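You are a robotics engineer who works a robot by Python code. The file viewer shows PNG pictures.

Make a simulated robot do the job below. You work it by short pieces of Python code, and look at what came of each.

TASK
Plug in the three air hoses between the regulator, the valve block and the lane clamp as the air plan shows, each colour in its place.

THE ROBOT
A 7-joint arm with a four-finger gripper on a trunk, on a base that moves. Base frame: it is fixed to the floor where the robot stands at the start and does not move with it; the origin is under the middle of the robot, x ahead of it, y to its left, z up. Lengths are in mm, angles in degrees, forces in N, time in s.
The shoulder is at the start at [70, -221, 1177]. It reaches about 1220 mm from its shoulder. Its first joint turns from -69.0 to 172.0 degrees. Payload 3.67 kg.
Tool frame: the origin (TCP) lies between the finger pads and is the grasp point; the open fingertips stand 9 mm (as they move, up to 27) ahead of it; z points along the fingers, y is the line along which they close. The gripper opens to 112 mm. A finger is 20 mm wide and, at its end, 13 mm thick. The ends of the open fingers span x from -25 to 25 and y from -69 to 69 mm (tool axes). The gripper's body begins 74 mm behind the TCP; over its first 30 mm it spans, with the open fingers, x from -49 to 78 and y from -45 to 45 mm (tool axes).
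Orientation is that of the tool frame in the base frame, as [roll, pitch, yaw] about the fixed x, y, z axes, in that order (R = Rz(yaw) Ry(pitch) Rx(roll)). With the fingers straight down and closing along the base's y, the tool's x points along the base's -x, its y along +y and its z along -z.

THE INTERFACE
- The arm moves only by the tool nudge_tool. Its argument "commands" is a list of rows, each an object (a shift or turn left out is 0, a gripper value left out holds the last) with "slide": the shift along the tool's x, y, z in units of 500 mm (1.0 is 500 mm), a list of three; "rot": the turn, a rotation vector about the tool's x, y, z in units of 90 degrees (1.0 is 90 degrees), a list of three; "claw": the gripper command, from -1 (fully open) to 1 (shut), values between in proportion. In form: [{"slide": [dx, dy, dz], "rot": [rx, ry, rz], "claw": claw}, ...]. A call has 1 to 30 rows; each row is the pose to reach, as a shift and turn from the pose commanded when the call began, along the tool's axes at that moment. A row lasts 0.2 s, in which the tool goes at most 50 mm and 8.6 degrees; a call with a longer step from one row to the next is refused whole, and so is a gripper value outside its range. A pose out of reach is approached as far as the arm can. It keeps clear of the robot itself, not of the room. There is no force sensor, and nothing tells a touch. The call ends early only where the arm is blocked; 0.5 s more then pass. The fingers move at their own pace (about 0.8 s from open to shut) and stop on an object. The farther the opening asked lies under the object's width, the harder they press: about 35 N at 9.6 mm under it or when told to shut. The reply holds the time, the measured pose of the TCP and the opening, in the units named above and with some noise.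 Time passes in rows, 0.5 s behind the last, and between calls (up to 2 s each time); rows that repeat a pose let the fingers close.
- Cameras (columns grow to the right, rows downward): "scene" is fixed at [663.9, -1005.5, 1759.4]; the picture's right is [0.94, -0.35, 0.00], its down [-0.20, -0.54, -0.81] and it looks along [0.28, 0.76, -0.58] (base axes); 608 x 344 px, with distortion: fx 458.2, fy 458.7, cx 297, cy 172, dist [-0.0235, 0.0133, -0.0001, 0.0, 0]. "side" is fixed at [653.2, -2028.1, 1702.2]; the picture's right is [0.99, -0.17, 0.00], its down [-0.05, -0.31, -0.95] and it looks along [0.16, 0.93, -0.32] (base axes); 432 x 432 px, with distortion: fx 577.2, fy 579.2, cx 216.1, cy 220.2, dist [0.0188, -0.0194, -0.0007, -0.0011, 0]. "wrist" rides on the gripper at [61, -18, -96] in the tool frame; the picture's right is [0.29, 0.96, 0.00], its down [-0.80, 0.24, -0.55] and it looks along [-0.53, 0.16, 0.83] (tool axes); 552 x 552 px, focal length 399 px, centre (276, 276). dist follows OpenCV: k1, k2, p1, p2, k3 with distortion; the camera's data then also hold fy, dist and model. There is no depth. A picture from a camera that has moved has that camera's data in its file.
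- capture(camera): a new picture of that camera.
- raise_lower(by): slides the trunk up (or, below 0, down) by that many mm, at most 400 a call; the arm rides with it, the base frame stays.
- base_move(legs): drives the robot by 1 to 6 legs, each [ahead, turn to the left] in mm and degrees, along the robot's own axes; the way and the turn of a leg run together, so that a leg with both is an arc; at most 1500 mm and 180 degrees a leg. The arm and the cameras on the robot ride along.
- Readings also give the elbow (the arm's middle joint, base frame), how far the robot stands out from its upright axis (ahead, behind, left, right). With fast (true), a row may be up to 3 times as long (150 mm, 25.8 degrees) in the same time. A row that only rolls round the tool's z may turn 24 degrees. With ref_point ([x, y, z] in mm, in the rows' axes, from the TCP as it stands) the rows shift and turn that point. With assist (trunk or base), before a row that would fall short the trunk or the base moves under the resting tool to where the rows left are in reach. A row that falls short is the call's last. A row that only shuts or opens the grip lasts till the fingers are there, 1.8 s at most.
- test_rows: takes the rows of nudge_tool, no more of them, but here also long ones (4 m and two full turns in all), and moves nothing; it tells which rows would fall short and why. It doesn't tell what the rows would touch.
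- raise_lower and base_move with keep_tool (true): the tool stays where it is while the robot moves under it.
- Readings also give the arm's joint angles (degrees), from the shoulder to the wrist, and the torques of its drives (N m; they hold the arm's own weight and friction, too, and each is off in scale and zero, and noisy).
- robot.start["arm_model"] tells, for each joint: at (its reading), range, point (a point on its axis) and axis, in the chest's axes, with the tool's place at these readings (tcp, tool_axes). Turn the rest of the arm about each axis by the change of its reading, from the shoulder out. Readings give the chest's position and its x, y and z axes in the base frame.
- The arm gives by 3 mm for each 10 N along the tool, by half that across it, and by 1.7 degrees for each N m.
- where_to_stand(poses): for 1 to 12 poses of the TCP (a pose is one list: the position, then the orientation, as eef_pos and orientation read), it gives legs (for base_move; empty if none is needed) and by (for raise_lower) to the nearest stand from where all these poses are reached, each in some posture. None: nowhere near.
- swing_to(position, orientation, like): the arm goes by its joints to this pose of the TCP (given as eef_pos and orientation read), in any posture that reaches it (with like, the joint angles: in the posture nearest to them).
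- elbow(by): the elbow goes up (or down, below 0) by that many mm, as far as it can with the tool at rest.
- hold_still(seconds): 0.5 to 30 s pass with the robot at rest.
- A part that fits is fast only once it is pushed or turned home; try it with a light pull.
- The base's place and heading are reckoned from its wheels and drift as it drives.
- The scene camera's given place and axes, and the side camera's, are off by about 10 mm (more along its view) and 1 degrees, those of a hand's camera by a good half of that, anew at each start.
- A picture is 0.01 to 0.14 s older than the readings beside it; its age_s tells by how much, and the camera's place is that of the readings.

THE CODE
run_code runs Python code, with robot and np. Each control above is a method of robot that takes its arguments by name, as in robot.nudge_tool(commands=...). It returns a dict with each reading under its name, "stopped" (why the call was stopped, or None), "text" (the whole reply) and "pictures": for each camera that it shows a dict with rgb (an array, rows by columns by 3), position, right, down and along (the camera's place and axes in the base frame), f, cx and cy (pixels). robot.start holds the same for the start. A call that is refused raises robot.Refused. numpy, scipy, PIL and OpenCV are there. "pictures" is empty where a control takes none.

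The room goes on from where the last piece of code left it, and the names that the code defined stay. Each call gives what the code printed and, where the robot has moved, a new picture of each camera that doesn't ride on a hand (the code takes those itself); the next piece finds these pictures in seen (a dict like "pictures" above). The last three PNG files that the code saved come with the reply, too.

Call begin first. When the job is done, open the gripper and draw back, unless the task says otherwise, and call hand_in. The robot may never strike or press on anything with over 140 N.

Request:
begin()

```text
The code runs in /workdir/runs/start0.
time: 0.0
eef_pos: [586.8, -103.4, 1173.9]
orientation: [-180.0, 0.0, -180.0]
gripper_width: 112.0
joint angles: [167.0, 3.9, 17.2, 118.8, -9.8, -50.1, 22.3]
joint torques: [27.39, 3.59, 4.31, -14.44, 0.22, 0.46, 0.08]
elbow: [221.7, -245.8, 1675.8]
trunk travel left (down, up): [-625.0, 215.0]
robot x, y, heading: [-0.5, -1.4, -0.3]
stands out: [653.0, 280.0, 300.0, 321.0]
chest position: [1.6, 0.1, 1177.1]
chest axes: [[1.0, 0.0, -0.0001], [0.0, 1.0, 0.0002], [0.0001, -0.0002, 1.0]]
at 0 s; pictures: scene, side
```

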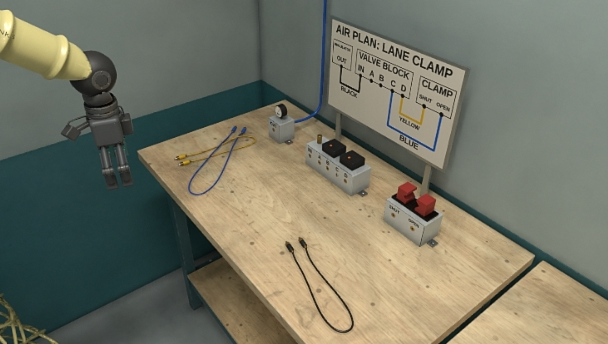

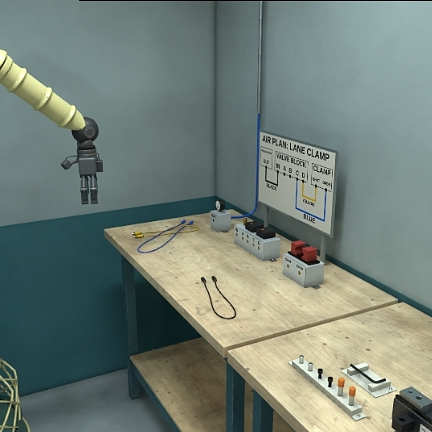

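```python
import cv2, json, time
from PIL import Image
print({k:(v if k!='pictures' else None) for k,v in robot.start.items()})
for c in ['scene','side']:
    p=robot.start['pictures'][c]
    print(c,{k:v for k,v in p.items() if k!='rgb'})
im=robot.start['pictures']['scene']['rgb']
Image.fromarray(im).resize((1824,1032),Image.LANCZOS).save('a.png')
r=robot.capture(camera='wrist')
print(r['text'])
p=r['pictures']['wrist']
print({k:v for k,v in p.items() if k!='rgb'})
Image.fromarray(p['rgb']).save('b.png')
```

```text
{'stopped': None, 'text': 'time: 0.0\neef_pos: [586.8, -103.4, 1173.9]\norientation: [-180.0, 0.0, -180.0]\ngripper_width: 112.0\njoint angles: [167.0, 3.9, 17.2, 118.8, -9.8, -50.1, 22.3]\njoint torques: [27.39, 3.59, 4.31, -14.44, 0.22, 0.46, 0.08]\nelbow: [221.7, -245.8, 1675.8]\ntrunk travel left (down, up): [-625.0, 215.0]\nrobot x, y, heading: [-0.5, -1.4, -0.3]\nstands out: [653.0, 280.0, 300.0, 321.0]\nchest position: [1.6, 0.1, 1177.1]\nchest axes: [[1.0, 0.0, -0.0001], [0.0, 1.0, 0.0002], [0.0001, -0.0002, 1.0]]', 'time': 0.0, 'eef_pos': [586.8, -103.4, 1173.9], 'orientation': [-180.0, 0.0, -180.0], 'gripper_width': 112.0, 'joint angles': [167.0, 3.9, 17.2, 118.8, -9.8, -50.1, 22.3], 'joint torques': [27.39, 3.59, 4.31, -14.44, 0.22, 0.46, 0.08], 'elbow': [221.7, -245.8, 1675.8], 'trunk travel left (down, up)': [-625.0, 215.0], 'robot x, y, heading': [-0.5, -1.4, -0.3], 'stands out': [653.0, 280.0, 300.0, 321.0], 'chest position': [1.6, 0.1, 1177.1], 'chest axes': [[1.0, 0.0, -0.0001], [0.0, 1.0, 0.0002], [0.0001, -0.0002, 1.0]], 'pictures': None, 'arm_model': {'at': [166.97, 3.9, 17.23, 118.84, -9.82, -50.15, 22.35], 'range': [[-66.0, 170.0], [-23.0, 147.0], [-147.0, 147.0], [2.0, 144.0], [-164.0, 164.0], [-115.0, 115.0], [-172.0, 172.0]], 'point':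 [[69.9, -135.9, 0.1], [69.9, -221.2, 0.1], [104.9, -231.8, 151.8], [220.9, -245.6, 498.5], [353.8, -197.8, 427.8], [585.7, -102.7, 218.8], [585.8, -102.7, 163.8]], 'axis': [[0.0, -1.0, 0.0002], [0.9743, -0.0001, -0.2253], [0.2248, -0.0678, 0.972], [-0.2739, 0.953, 0.1298], [0.7107, 0.2915, -0.6403], [0.3804, -0.9248, 0.0012], [0.0011, -0.0009, -1.0]], 'slides': [False, False, False, False, False, False, False], 'tcp': [586.0, -102.9, -2.7], 'tool_axes': [[-1.0, -0.0002, -0.0011], [-0.0002, 1.0, -0.0009], [0.0011, -0.0009, -1.0]]}}
scene {'position': array([  663.9, -1005.5,  1759.4]), 'right': array([ 0.9379, -0.3469,  0.    ]), 'down': array([-0.2014, -0.5447, -0.8141]), 'along': array([ 0.2824,  0.7635, -0.5807]), 'f': 458.2, 'cx': 297.0, 'cy': 172.0, 'fy': 458.7, 'dist': array([-0.0235,  0.0133, -0.0001,  0.    ,  0.    ]), 'model': 'radial', 'age_s': 0.041}
side {'position': array([  653.2, -2028.1,  1702.2]), 'right': array([ 0.9854, -0.1701,  0.    ]), 'down': array([-0.0541, -0.3132, -0.9481]), 'along': array([ 0.1613,  0.9343, -0.3178]), 'f': 577.2, 'cx': 216.1, 'cy': 220.2, 'fy': 579.2, 'dist': array([ 0.0188, -0.0194, -0.0007, -0.0011,  0.    ]), 'model': 'radial', 'age_s': 0.032}
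taken
{'position': array([ 525.1, -122.3, 1270.9]), 'right': array([-2.883e-01,  9.575e-01,  6.000e-04]), 'down': array([0.797 , 0.2396, 0.5544]), 'along': array([ 0.5308,  0.1603, -0.8322]), 'f': 399.1, 'cx': 276.0, 'cy': 276.0, 'age_s': 0.041}
at 0 s; pictures: a.png, b.png
```

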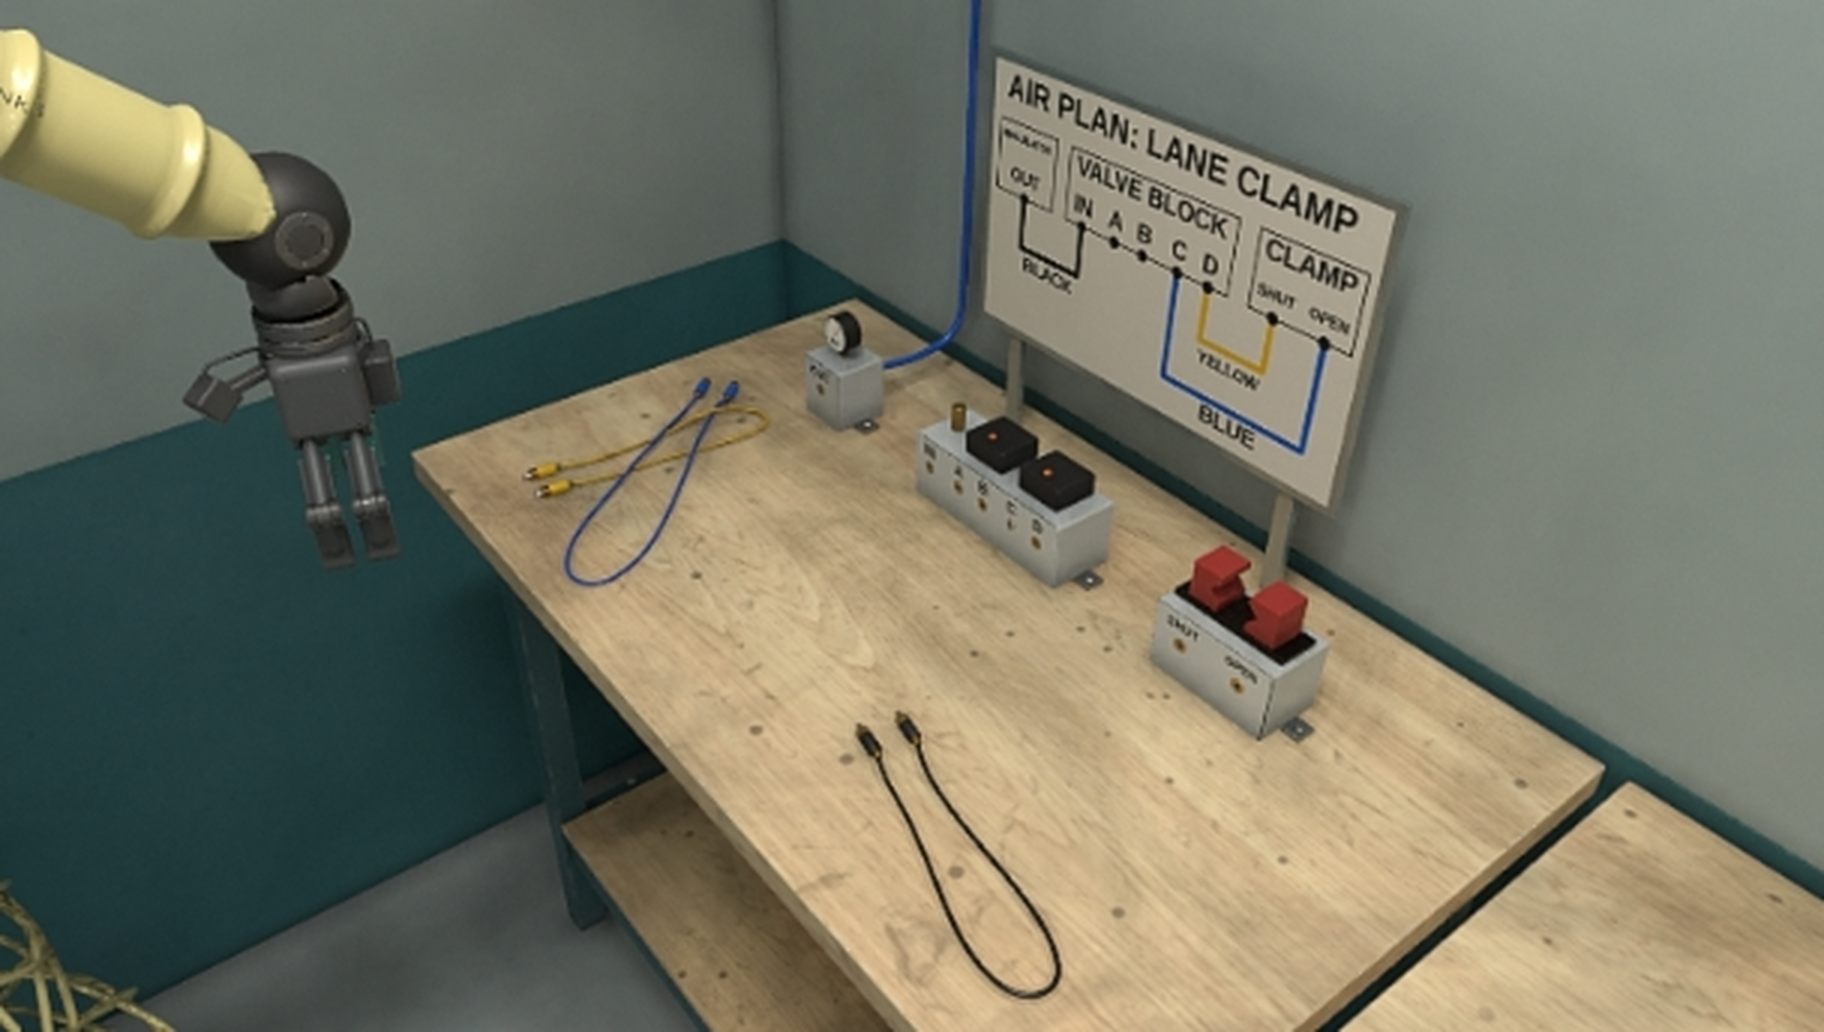

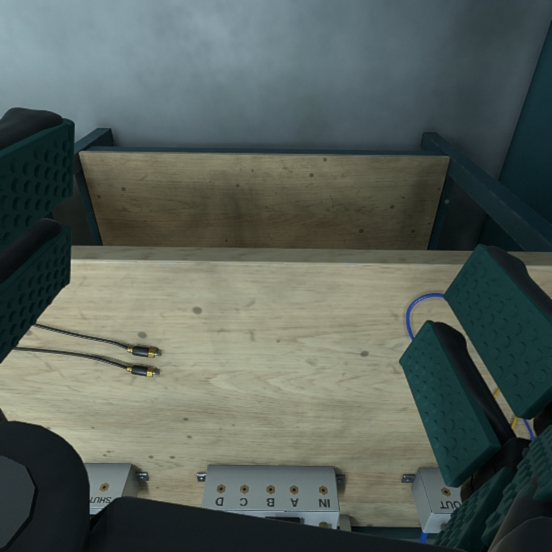

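```python
from scipy.spatial.transform import Rotation as Rot
np.set_printoptions(precision=2,suppress=True,linewidth=150)
def ray(p,u,v):
    x=(u-p['cx'])/p['f']; y=(v-p['cy'])/p.get('fy',p['f'])
    if 'dist' in p and p['dist'] is not None:
        K=np.array([[p['f'],0,p['cx']],[0,p.get('fy',p['f']),p['cy']],[0,0,1]])
        x,y=cv2.undistortPoints(np.array([[[u,v]]],float),K,np.array(p['dist'],float))[0,0]
    d=x*np.array(p['right'])+y*np.array(p['down'])+np.array(p['along'])
    return np.array(p['position'],float),d/np.linalg.norm(d)
def proj(p,X):
    d=np.array(X,float)-p['position']
    x=d@p['right']/(d@p['along']); y=d@p['down']/(d@p['along'])
    if 'dist' in p:
        k=p['dist']; r2=x*x+y*y; s=1+k[0]*r2+k[1]*r2*r2; x,y=x*s,y*s
    return np.array([p['cx']+p['f']*x,p['cy']+p.get('fy',p['f'])*y])
def tri(obs):
    A=np.zeros((3,3));b=np.zeros(3);rs=[ray(*o) for o in obs]
    for o,d in rs:
        M=np.eye(3)-np.outer(d,d);A+=M;b+=M@o
    X=np.linalg.solve(A,b)
    return X,np.array([np.linalg.norm(np.cross(X-o,d)) for o,d in rs])
def onz(p,u,v,z):
    o,d=ray(p,u,v); return o+d*(z-o[2])/d[2]
def onx(p,u,v,x):
    o,d=ray(p,u,v); return o+d*(x-o[0])/d[0]
S0=robot.start['pictures']['scene'];D0=robot.start['pictures']['side'];W0=p
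for n,o in dict(IN=[(S0,310,156),(W0,323,490)],D=[(S0,345.3,181),(W0,221,489)],OUT=[(S0,273.7,129.7),(W0,446,492)],SHUT=[(S0,393.3,215),(W0,105,487)],
   bk1=[(S0,289,247),(W0,143,351),(D0,203.5,281)],bk2=[(S0,302.5,243),(W0,141,371),(D0,214.5,280)],
   cor=[(S0,138,152),(D0,104,229)],cor2=[(S0,534.5,256),(D0,399,300)],cor3=[(S0,285,99.5),(D0,214,197)]).items():
    print(n,*tri(o))
im=D0['rgb'][180:340,90:350]
Image.fromarray(im).resize((1560,960),Image.LANCZOS).save('a.png')
```

```text
IN [1134.    145.33  926.85] [8.43 8.43]
D [1184.75  -15.19  924.11] [8.56 8.56]
OUT [1072.61  336.2   932.78] [9.22 9.22]
SHUT [1243.72 -199.81  919.74] [9.29 9.29]
bk1 [ 940.4  -180.36  871.2 ] [18.3   8.29 23.86]
bk2 [ 979.69 -178.87  871.6 ] [18.1   8.31 23.93]
cor [585.51 603.7  793.54] [16.12 16.12]
cor2 [1564.97 -407.14  843.61] [13.61 13.61]
cor3 [1084.87  337.81 1027.75] [40.49 40.49]
at 0 s; pictures: a.png
```

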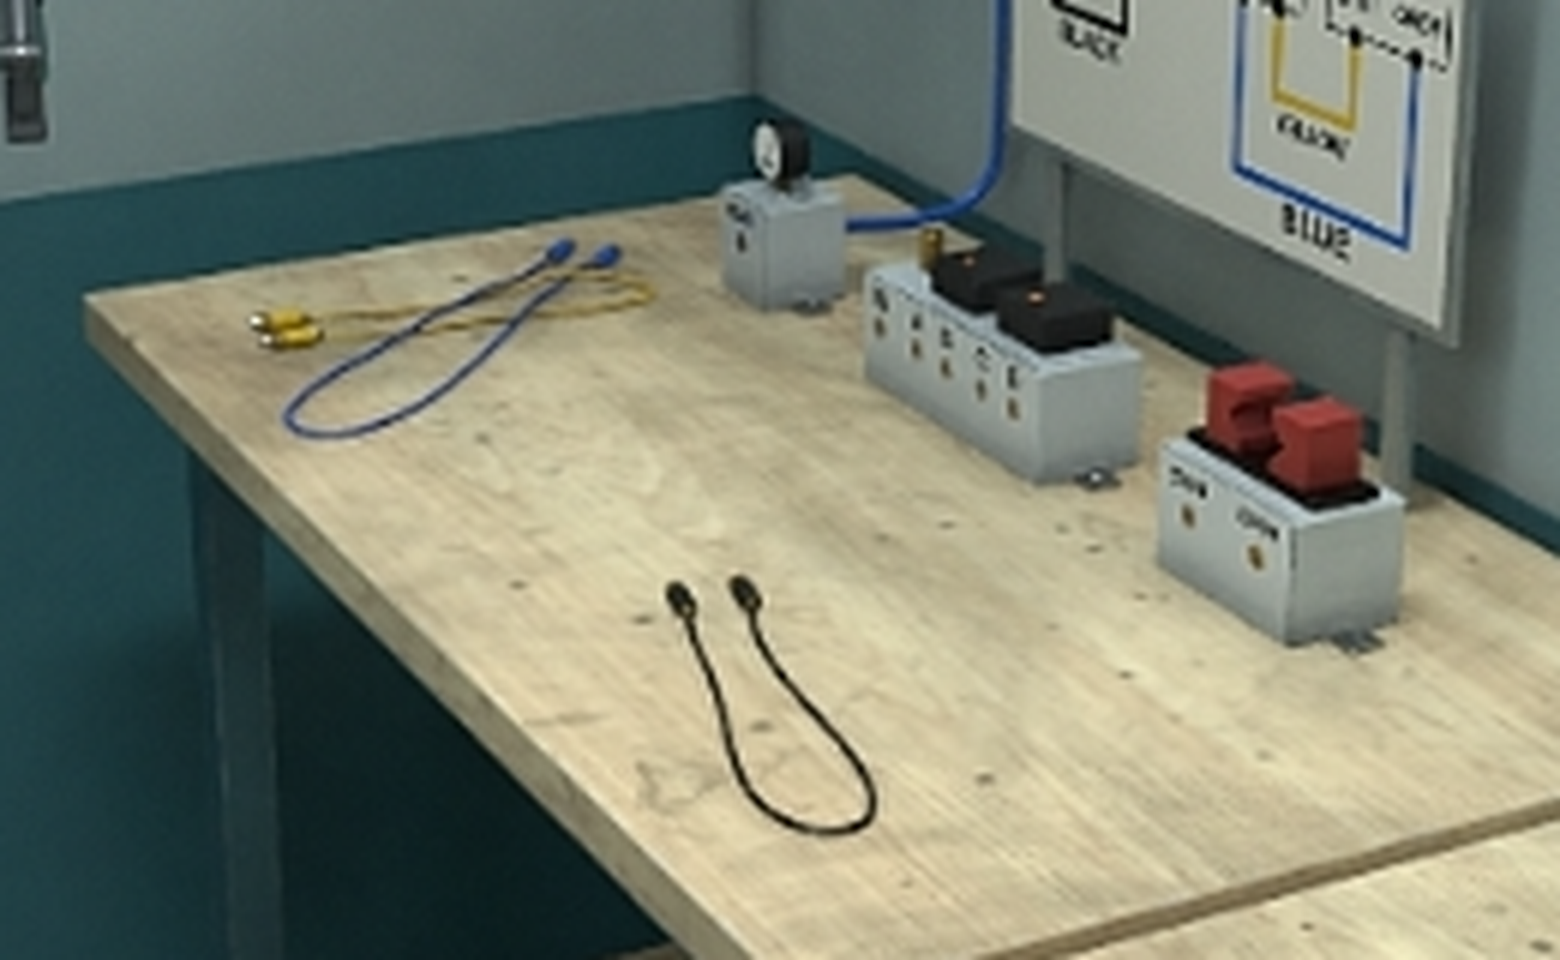

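```python
for n,(u,v) in dict(e1=(100,260),e2=(430,265),leg1=(100,128),).items(): print(n,onz(W0,u,v,860))
for n,(u,v) in dict(c1=(138,152),c2=(534.5,256),c3=(285,99.5),fe=(295,343),y1=(180,157),y2=(184,163.5),yl=(255,140),b1=(234,129),b2=(243.5,130.5),bl=(195,194),k1=(289,247),k2=(302.5,243),kl=(342,332)).items(): print(n,onz(S0,u,v,862))
print(robot.where_to_stand(poses=[[1072,336,930,180,0,198],[1250,-280,930,180,0,198],[940,-180,880,180,0,285],[720,400,880,180,0,0],[950,450,880,180,0,230]]))
```

```text
e1 [ 826.05 -252.85  860.  ]
e2 [717.92 131.43 860.  ]
leg1 [ 668.54 -261.16  860.  ]
c1 [606.06 489.31 862.  ]
c2 [1565.79 -413.24  862.  ]
c3 [1239.07  699.58  862.  ]
fe [ 869.69 -436.41  862.  ]
y1 [743.5  403.74 862.  ]
y2 [750.39 357.86 862.  ]
yl [1024.4   421.93  862.  ]
b1 [970.4  528.88 862.  ]
b2 [1002.08  504.87  862.  ]
bl [756.12 174.04 862.  ]
k1 [ 956.87 -150.16  862.  ]
k2 [ 997.16 -148.5   862.  ]
kl [ 979.43 -446.89  862.  ]
{'stopped': None, 'text': 'legs: [[0.0, 11.3], [382.4, 0.0], [0.0, -11.3]]\nby: 0.0', 'legs': [[0.0, 11.3], [382.4, 0.0], [0.0, -11.3]], 'by': 0.0, 'pictures': {}}
at 0 s; pictures: scene, side
```

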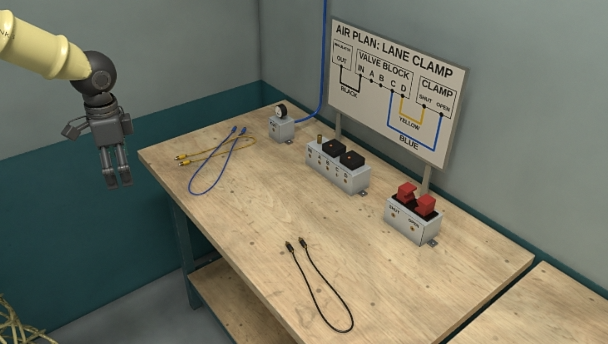

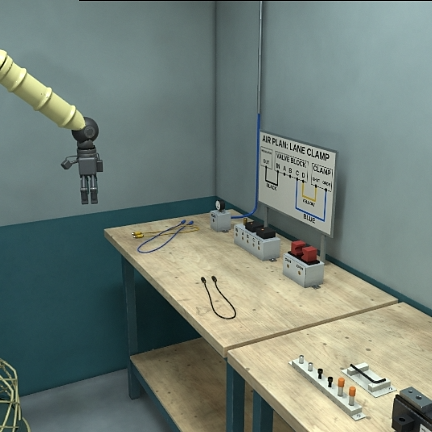

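```python
r=robot.base_move(legs=[[0,16.3],[260,0]])
print(r['text'])
def cap():
    r=robot.capture(camera='wrist'); return r['pictures']['wrist']
W1=cap(); Image.fromarray(W1['rgb']).resize((1104,1104),Image.LANCZOS).save('b.png')
```

```text
time: 3.1
eef_pos: [845.0, 139.3, 1173.2]
orientation: [180.0, 0.0, -163.9]
gripper_width: 112.0
joint angles: [166.9, 3.9, 17.2, 118.8, -9.8, -50.1, 22.3]
joint torques: [27.72, 3.24, 4.23, -14.39, 0.29, 0.3, 0.04]
elbow: [532.9, -98.6, 1675.9]
trunk travel left (down, up): [-625.0, 215.0]
robot x, y, heading: [249.4, 76.8, 16.4]
stands out: [654.0, 280.0, 300.0, 321.0]
chest position: [254.1, 75.5, 1176.3]
chest axes: [[0.961, 0.2765, -0.001], [-0.2765, 0.961, 0.0003], [0.001, 0.0, 1.0]]
at 3 s; pictures: scene, side, b.png
```

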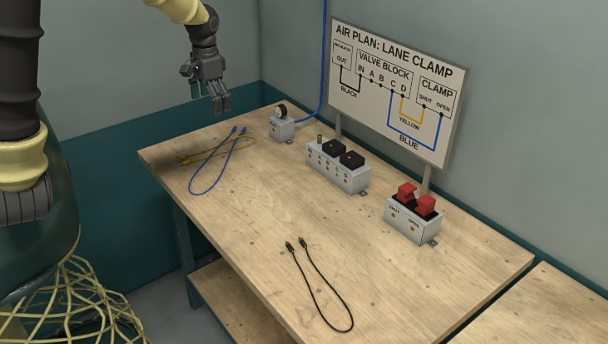

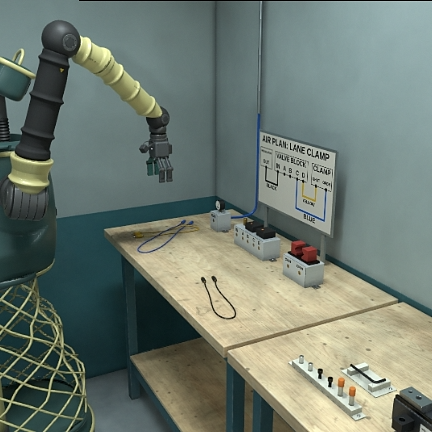

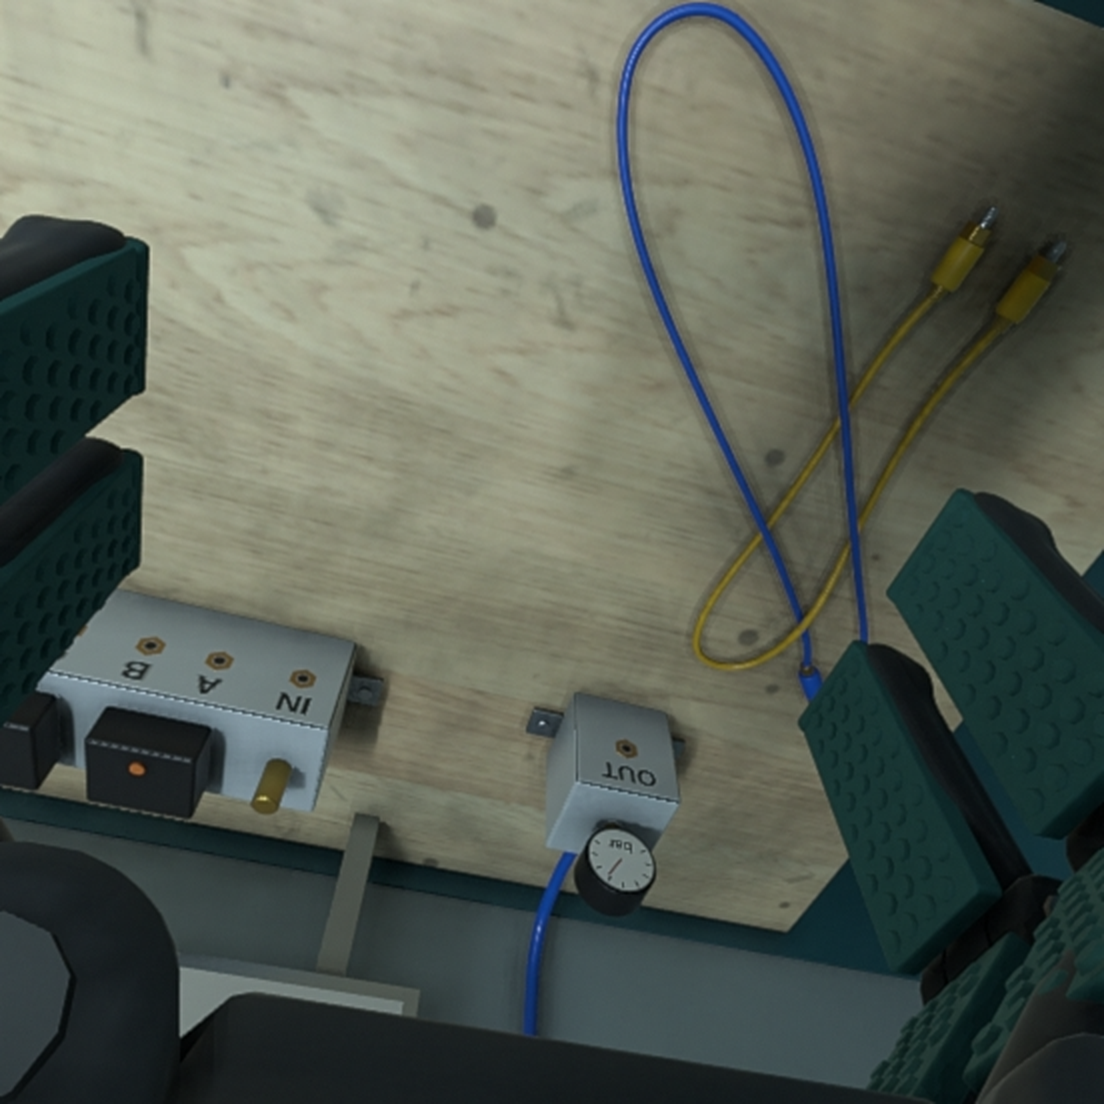

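```python
HB=16.0
RB=Rot.from_euler('z',HB,degrees=True).as_matrix()
def B(n,t,z): return RB@np.array([n,t,z],float)
def toB(P): return RB.T@np.array(P,float)
def Rt(yaw=0,tilt=0,roll=0):
    # yaw: heading (bench frame) of tool -x; tilt>0: fingers lean to point forward
    return Rot.from_euler('z',HB+yaw,degrees=True).as_matrix()@Rot.from_euler('x',roll,degrees=True).as_matrix()@Rot.from_euler('y',-tilt,degrees=True).as_matrix()@np.diag([-1.,1,-1])
last=r; CL=-1.0
def pose(r=None):
    r=r or last
    return np.array(r['eef_pos'],float),Rot.from_euler('xyz',r['orientation'],degrees=True).as_matrix()
def send(rows,**k):
    global last
    last=robot.nudge_tool(commands=rows,**k)
    if last['stopped']: print('STOPPED',last['stopped'])
    return last
def mkrows(P,R,step=40,ang=7,claw=None,P0=None,R0=None):
    if P0 is None: P0,R0=pose()
    d=R0.T@(np.array(P)-P0); rv=Rot.from_matrix(R0.T@R).as_rotvec(degrees=True)
    n=max(1,int(np.ceil(max(np.linalg.norm(d)/step,np.linalg.norm(rv)/ang))))
    return [dict(slide=(d*i/n/500).tolist(),rot=(rv*i/n/90).tolist()) for i in range(1,n+1)]
def goto(P,R=None,step=40,ang=7):
    if R is None: R=pose()[1]
    for it in range(10):
        rows=mkrows(P,R,step,ang)
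        if len(rows)<=29:
            send(rows+[rows[-1]]); break
        send(rows[:30])
        if last['stopped']: break
    return last
def grip(w,n=3):
    c=1-2*w/112
    return send([dict(claw=float(np.clip(c,-1,1)))]*n)
def st():
    P,R=pose(); x=toB(-R[:,0]); z=toB(R[:,2])
    print('t',last['time'],'B',toB(P),'fwd',x,'yaw %.1f'%np.degrees(np.arctan2(x[1],x[0])),'z',z,'w',last['gripper_width'],'q',last['joint angles'])
views=[]
def snap(name=None,sc=2):
    w=cap(); P,R=pose(); w['P']=P; w['R']=R; w['width']=last['gripper_width']; views.append(w)
    if name: Image.fromarray(w['rgb']).resize((552*sc,552*sc),Image.LANCZOS).save(name)
    return w
def sheet(ws,name,cols=3):
    ims=[w['rgb'] for w in ws]
    while len(ims)%cols: ims.append(np.zeros_like(ims[0]))
    Image.fromarray(np.vstack([np.hstack(ims[i:i+cols]) for i in range(0,len(ims),cols)])).save(name)
snap(); st()
goto(B(900,100,1080),Rt(0,0)); st(); snap()
goto(B(950,170,1020),Rt(0,-15)); st(); snap('a.png')
goto(B(980,0,1020),Rt(0,0)); st(); snap()
goto(B(980,-200,1020),Rt(0,0)); st(); snap()
goto(B(980,-320,1020),Rt(0,0)); st(); snap()
sheet(views,'b.png')
```

```text
t 3.1 B [ 850.66  -99.01 1173.2 ] fwd [1. 0. 0.] yaw 0.1 z [-0.  0. -1.] w 112.0 q [166.9, 3.9, 17.2, 118.8, -9.8, -50.1, 22.3]
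t 5.7 B [ 901.44   98.03 1084.3 ] fwd [1. 0. 0.] yaw 0.1 z [-0.  0. -1.] w 112.0 q [153.2, -11.3, 27.9, 105.6, -4.5, -45.7, 32.9]
t 7.6 B [ 946.37  169.82 1019.  ] fwd [ 0.97 -0.01 -0.26] yaw -0.4 z [-0.26 -0.   -0.97] w 112.0 q [135.6, -13.0, 30.8, 86.6, -5.3, -61.9, 35.8]
t 9.8 B [ 983.35    0.57 1016.3 ] fwd [ 1.  0. -0.] yaw 0.2 z [-0.    0.01 -1.  ] w 112.0 q [142.4, -3.9, 21.3, 101.7, -14.2, -42.6, 29.7]
t 11.8 B [ 979.05 -200.53 1020.3 ] fwd [1.   0.01 0.  ] yaw 0.3 z [ 0.   -0.01 -1.  ] w 112.0 q [145.8, 9.5, 10.0, 107.7, -21.0, -41.2, 19.0]
t 13.4 B [ 979.7  -317.65 1021.8 ] fwd [ 1. -0.  0.] yaw -0.2 z [ 0.  0. -1.] w 112.0 q [146.8, 18.0, 3.6, 106.3, -25.4, -43.0, 12.5]
at 13 s; pictures: scene, side, a.png, b.png
```

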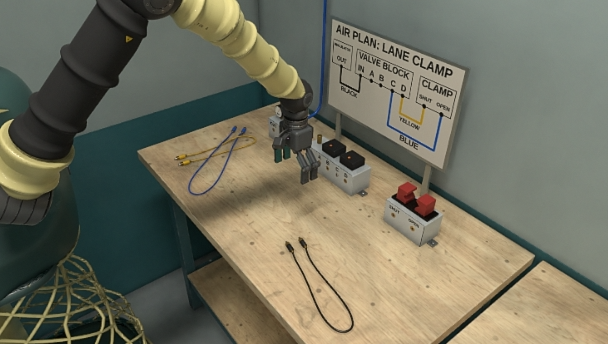

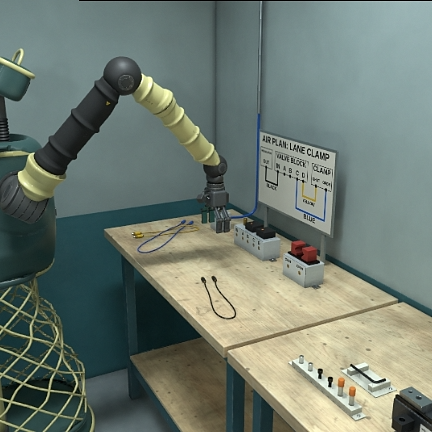

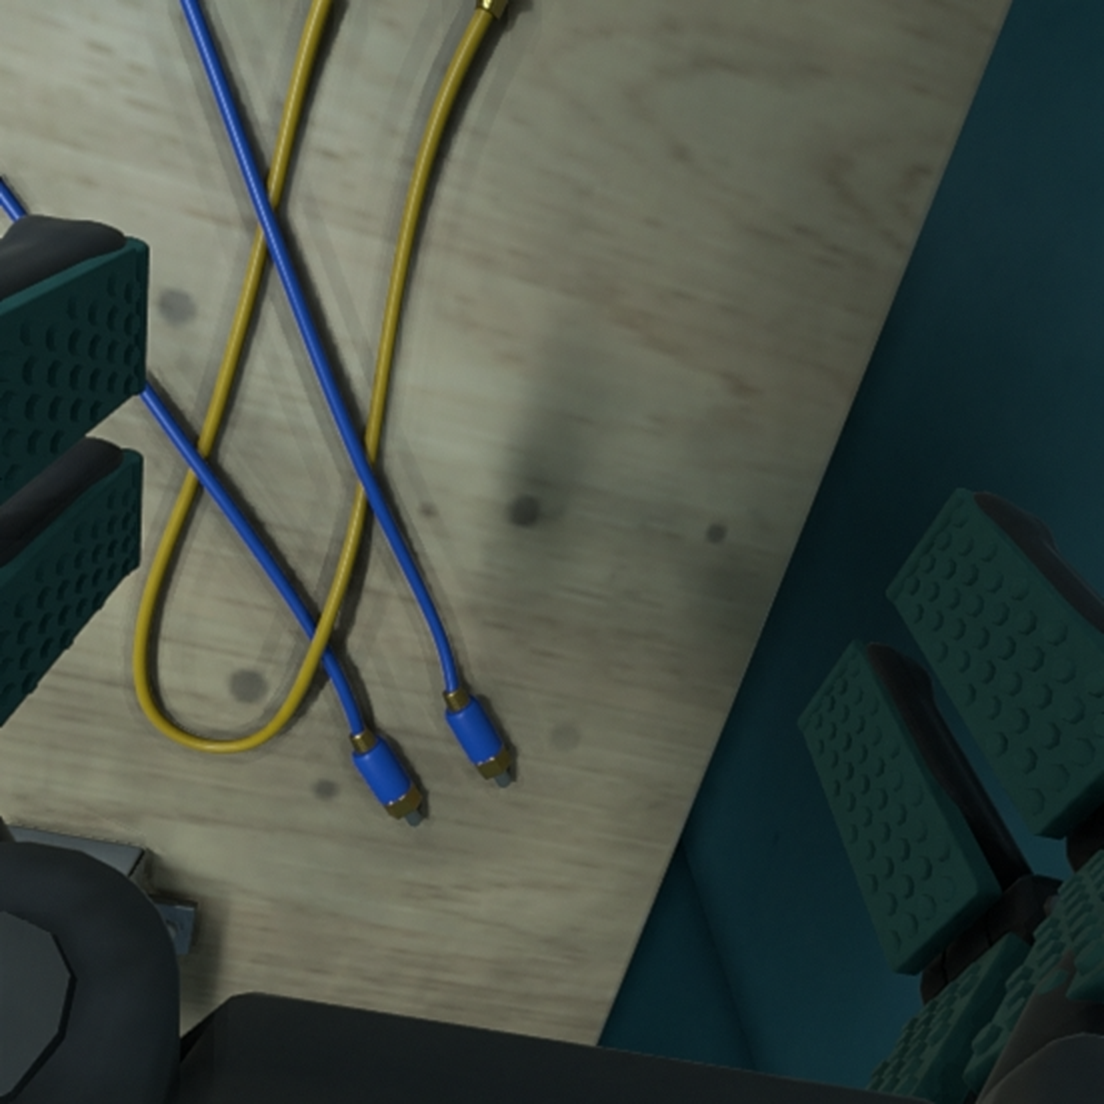

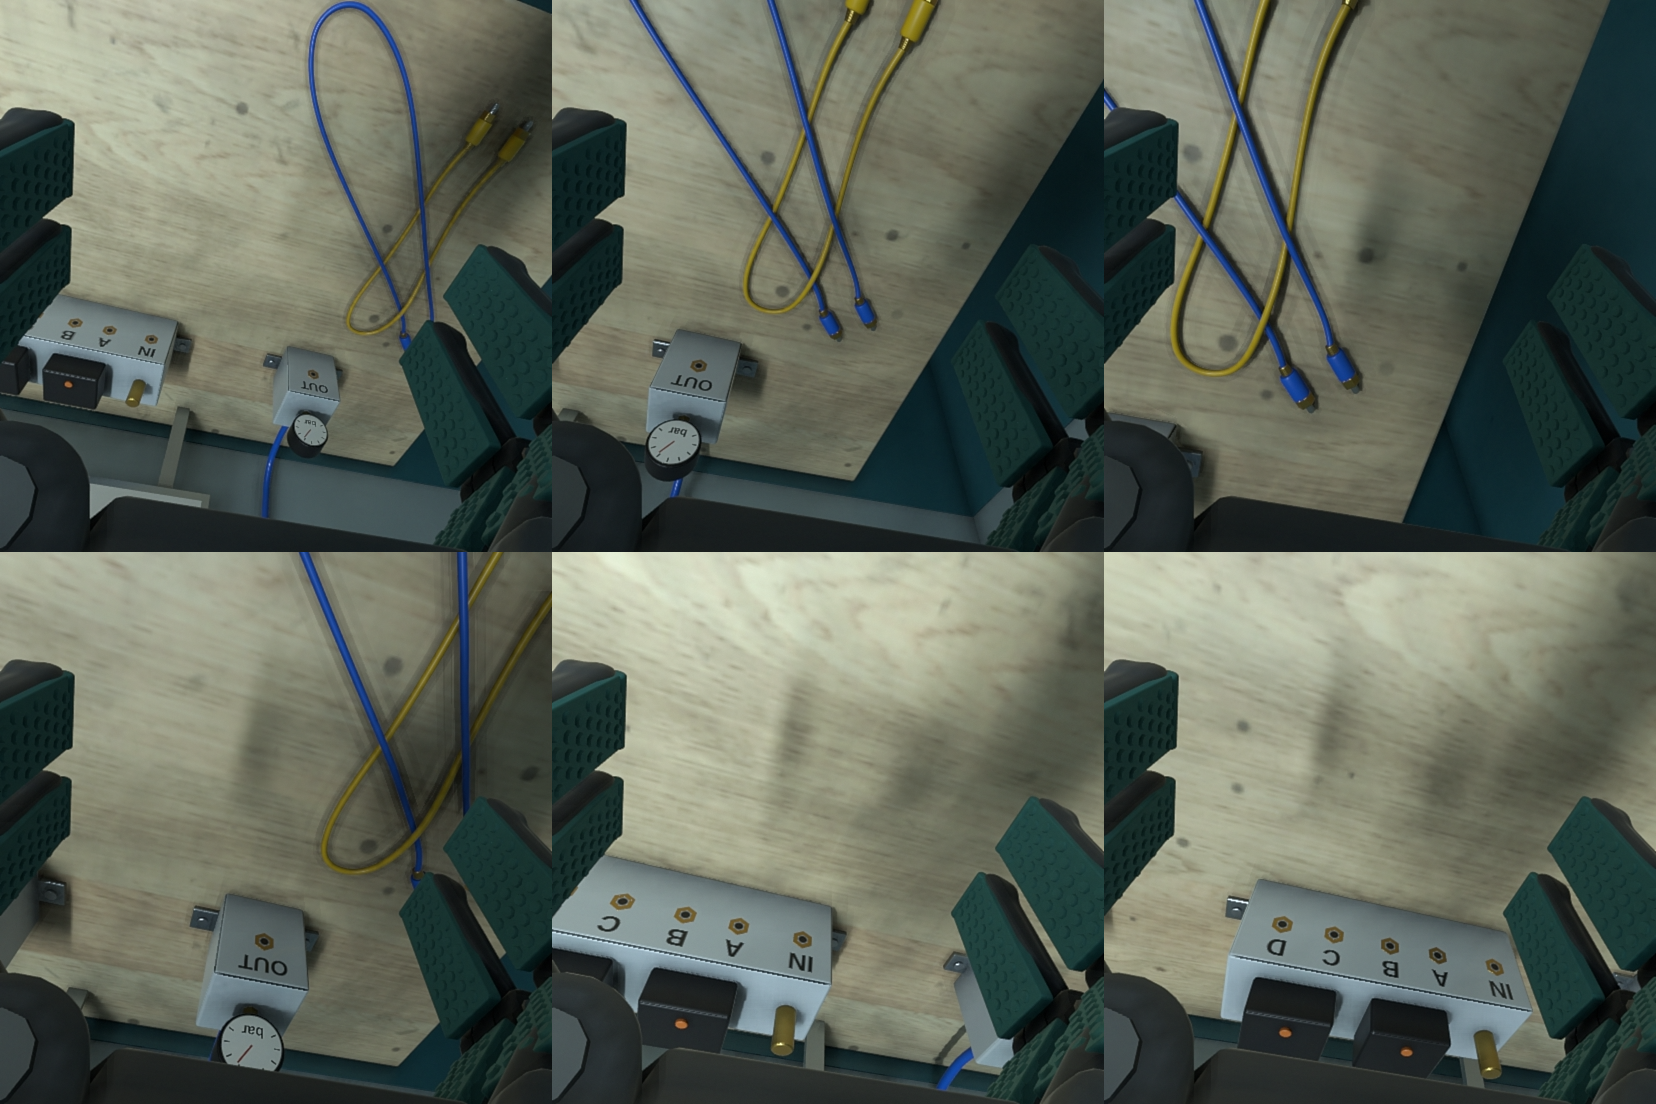

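```python
def hold(s=0.5):
    global last
    last=robot.hold_still(seconds=s); return last
for i in range(5):
    hold(); print(toB(last['eef_pos']),last['orientation'],last['chest position'],last['joint angles'])
for i in range(3):
    w=cap(); print(w['position'],w['along']*100, w['age_s'])
for i in range(3):
    goto(B(980,-320,1020),Rt(0,0)); st()
```

```text
[ 980.39 -315.97 1020.2 ] [180.0, 0.0, -164.2] [251.6, 74.5, 1176.0] [146.9, 17.9, 3.7, 106.3, -25.3, -43.0, 12.5]
[ 980.55 -316.12 1020.  ] [179.9, 0.0, -164.2] [251.7, 74.4, 1176.0] [146.8, 17.9, 3.7, 106.3, -25.3, -43.0, 12.5]
[ 980.55 -316.12 1020.  ] [179.9, 0.0, -164.2] [251.7, 74.4, 1176.0] [146.8, 18.0, 3.7, 106.3, -25.3, -43.0, 12.5]
[ 980.45 -316.09 1020.  ] [179.9, 0.0, -164.2] [251.7, 74.4, 1176.0] [146.8, 18.0, 3.7, 106.3, -25.3, -43.0, 12.5]
[ 980.45 -316.09 1020.  ] [179.9, 0.0, -164.2] [251.7, 74.4, 1176.0] [146.8, 18.0, 3.7, 106.3, -25.3, -43.0, 12.5]
[ 977.   -68.6 1117.7] [ 46.49  29.93 -83.32] 0.025
[ 977.   -68.6 1117.7] [ 46.49  29.93 -83.32] 0.025
[ 977.   -68.6 1117.7] [ 46.49  29.93 -83.32] 0.025
t 17.2 B [ 980.24 -322.28 1020.3 ] fwd [ 1. -0. -0.] yaw -0.2 z [-0.  0. -1.] w 112.0 q [146.9, 18.3, 3.4, 106.3, -25.5, -43.0, 12.2]
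t 17.7 B [ 979.8 -320.9 1020.8] fwd [ 1.    0.01 -0.  ] yaw 0.3 z [-0.  0. -1.] w 112.0 q [147.0, 18.3, 3.5, 106.5, -25.6, -43.0, 11.9]
t 18.3 B [ 979.19 -319.06 1020.6 ] fwd [ 1.   -0.01  0.  ] yaw -0.3 z [ 0. -0. -1.] w 112.0 q [147.1, 17.8, 3.3, 106.8, -25.6, -42.3, 12.6]
at 18 s; pictures: scene, side
```

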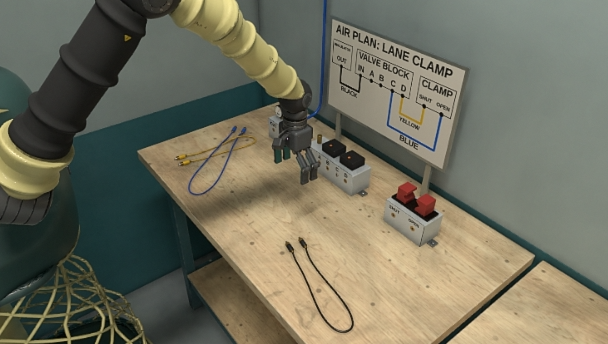

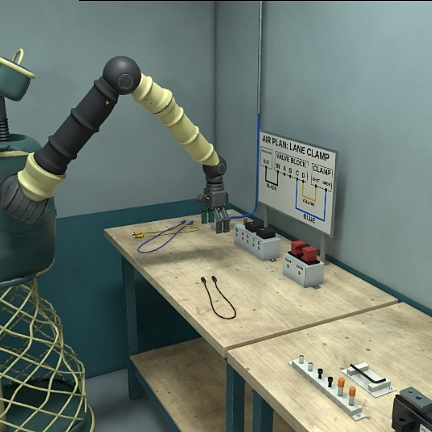

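```python
def goto(P,R=None,step=40,ang=7,rest=0.6):
    if R is None: R=pose()[1]
    stp=None
    for it in range(10):
        rows=mkrows(P,R,step,ang)
        send(rows[:30]); stp=last['stopped']
        hold(rest)
        if stp or len(rows)<=30: break
    return stp
hold()
views=[]
for (n,t,z,yaw,tilt,roll) in [(980,-320,1020,0,0,0),(1020,-270,960,0,0,0),(1000,-270,940,0,25,0),(1000,-220,980,-35,10,0),(1000,-320,980,30,10,0),(950,-270,1060,0,0,15),(980,-270,1000,0,15,-15),(1030,-340,1020,0,-15,0),(1000,-560,1000,0,0,0),(1020,-600,950,0,20,0),(980,-500,980,-30,10,0),(900,-420,1000,0,-10,0)]:
    goto(B(n,t,z),Rt(yaw,tilt,roll)); st(); snap()
sheet(views[:6],'a.png'); sheet(views[6:],'b.png')
```

```text
t 20.0 B [ 979.98 -319.91 1018.9 ] fwd [ 1.    0.01 -0.  ] yaw 0.4 z [-0.  0. -1.] w 112.0 q [146.8, 18.3, 3.5, 106.4, -25.6, -42.9, 11.9]
t 21.7 B [1019.52 -270.91  959.1 ] fwd [ 1.   -0.01  0.  ] yaw -0.3 z [ 0.   -0.01 -1.  ] w 112.0 q [138.5, 13.6, 6.5, 101.8, -23.7, -39.1, 14.9]
t 23.5 B [1001.65 -269.01  940.2 ] fwd [ 0.91 -0.    0.41] yaw -0.2 z [ 0.41 -0.   -0.91] w 112.0 q [142.4, 4.6, -2.8, 118.0, -27.0, 0.4, 21.9]
t 25.9 B [ 998.77 -219.92  981.3 ] fwd [ 0.81 -0.56  0.18] yaw -34.9 z [ 0.15 -0.1  -0.98] w 112.0 q [144.3, -3.0, -0.1, 110.2, -7.9, -25.7, 43.6]
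t 29.1 B [ 998.55 -321.18  979.4 ] fwd [0.85 0.49 0.17] yaw 29.9 z [ 0.15  0.09 -0.99] w 112.0 q [143.8, 26.5, 7.5, 108.3, -37.2, -32.8, -10.4]
t 31.1 B [ 950.31 -270.31 1059.2 ] fwd [1. 0. 0.] yaw 0.2 z [ 0.    0.26 -0.97] w 112.0 q [151.2, 27.0, 8.8, 110.1, -18.4, -44.7, 8.3]
t 33.1 B [ 978.11 -268.4  1000.7 ] fwd [0.97 0.07 0.24] yaw 4.1 z [ 0.25 -0.25 -0.93] w 112.0 q [147.7, -5.1, -2.9, 116.2, -28.7, -19.0, 25.1]
t 35.7 B [1032.5  -340.28 1020.  ] fwd [ 0.97 -0.   -0.26] yaw -0.1 z [-0.26  0.   -0.97] w 112.0 q [136.9, 17.2, 5.2, 88.5, -19.3, -64.7, 5.0]
t 38.7 B [1000.18 -558.94  999.3 ] fwd [ 1. -0. -0.] yaw -0.2 z [-0. -0. -1.] w 112.0 q [144.2, 32.9, -6.1, 91.6, -29.6, -49.7, -5.4]
t 40.4 B [1018.37 -600.36  952.8 ] fwd [0.94 0.   0.35] yaw 0.0 z [ 0.35 -0.   -0.94] w 112.0 q [145.4, 39.5, -9.3, 96.9, -34.5, -24.0, -6.4]
t 43.0 B [ 982.28 -499.09  980.1 ] fwd [ 0.86 -0.49  0.17] yaw -29.7 z [ 0.15 -0.08 -0.98] w 112.0 q [145.7, 20.1, -13.6, 104.9, -19.9, -28.0, 23.1]
t 46.0 B [ 897.46 -421.6   997.7 ] fwd [ 0.98 -0.   -0.18] yaw -0.2 z [-0.18 -0.   -0.98] w 112.0 q [149.4, 23.6, -5.6, 109.4, -26.4, -49.6, 3.9]
at 46 s; pictures: scene, side, a.png, b.png
```

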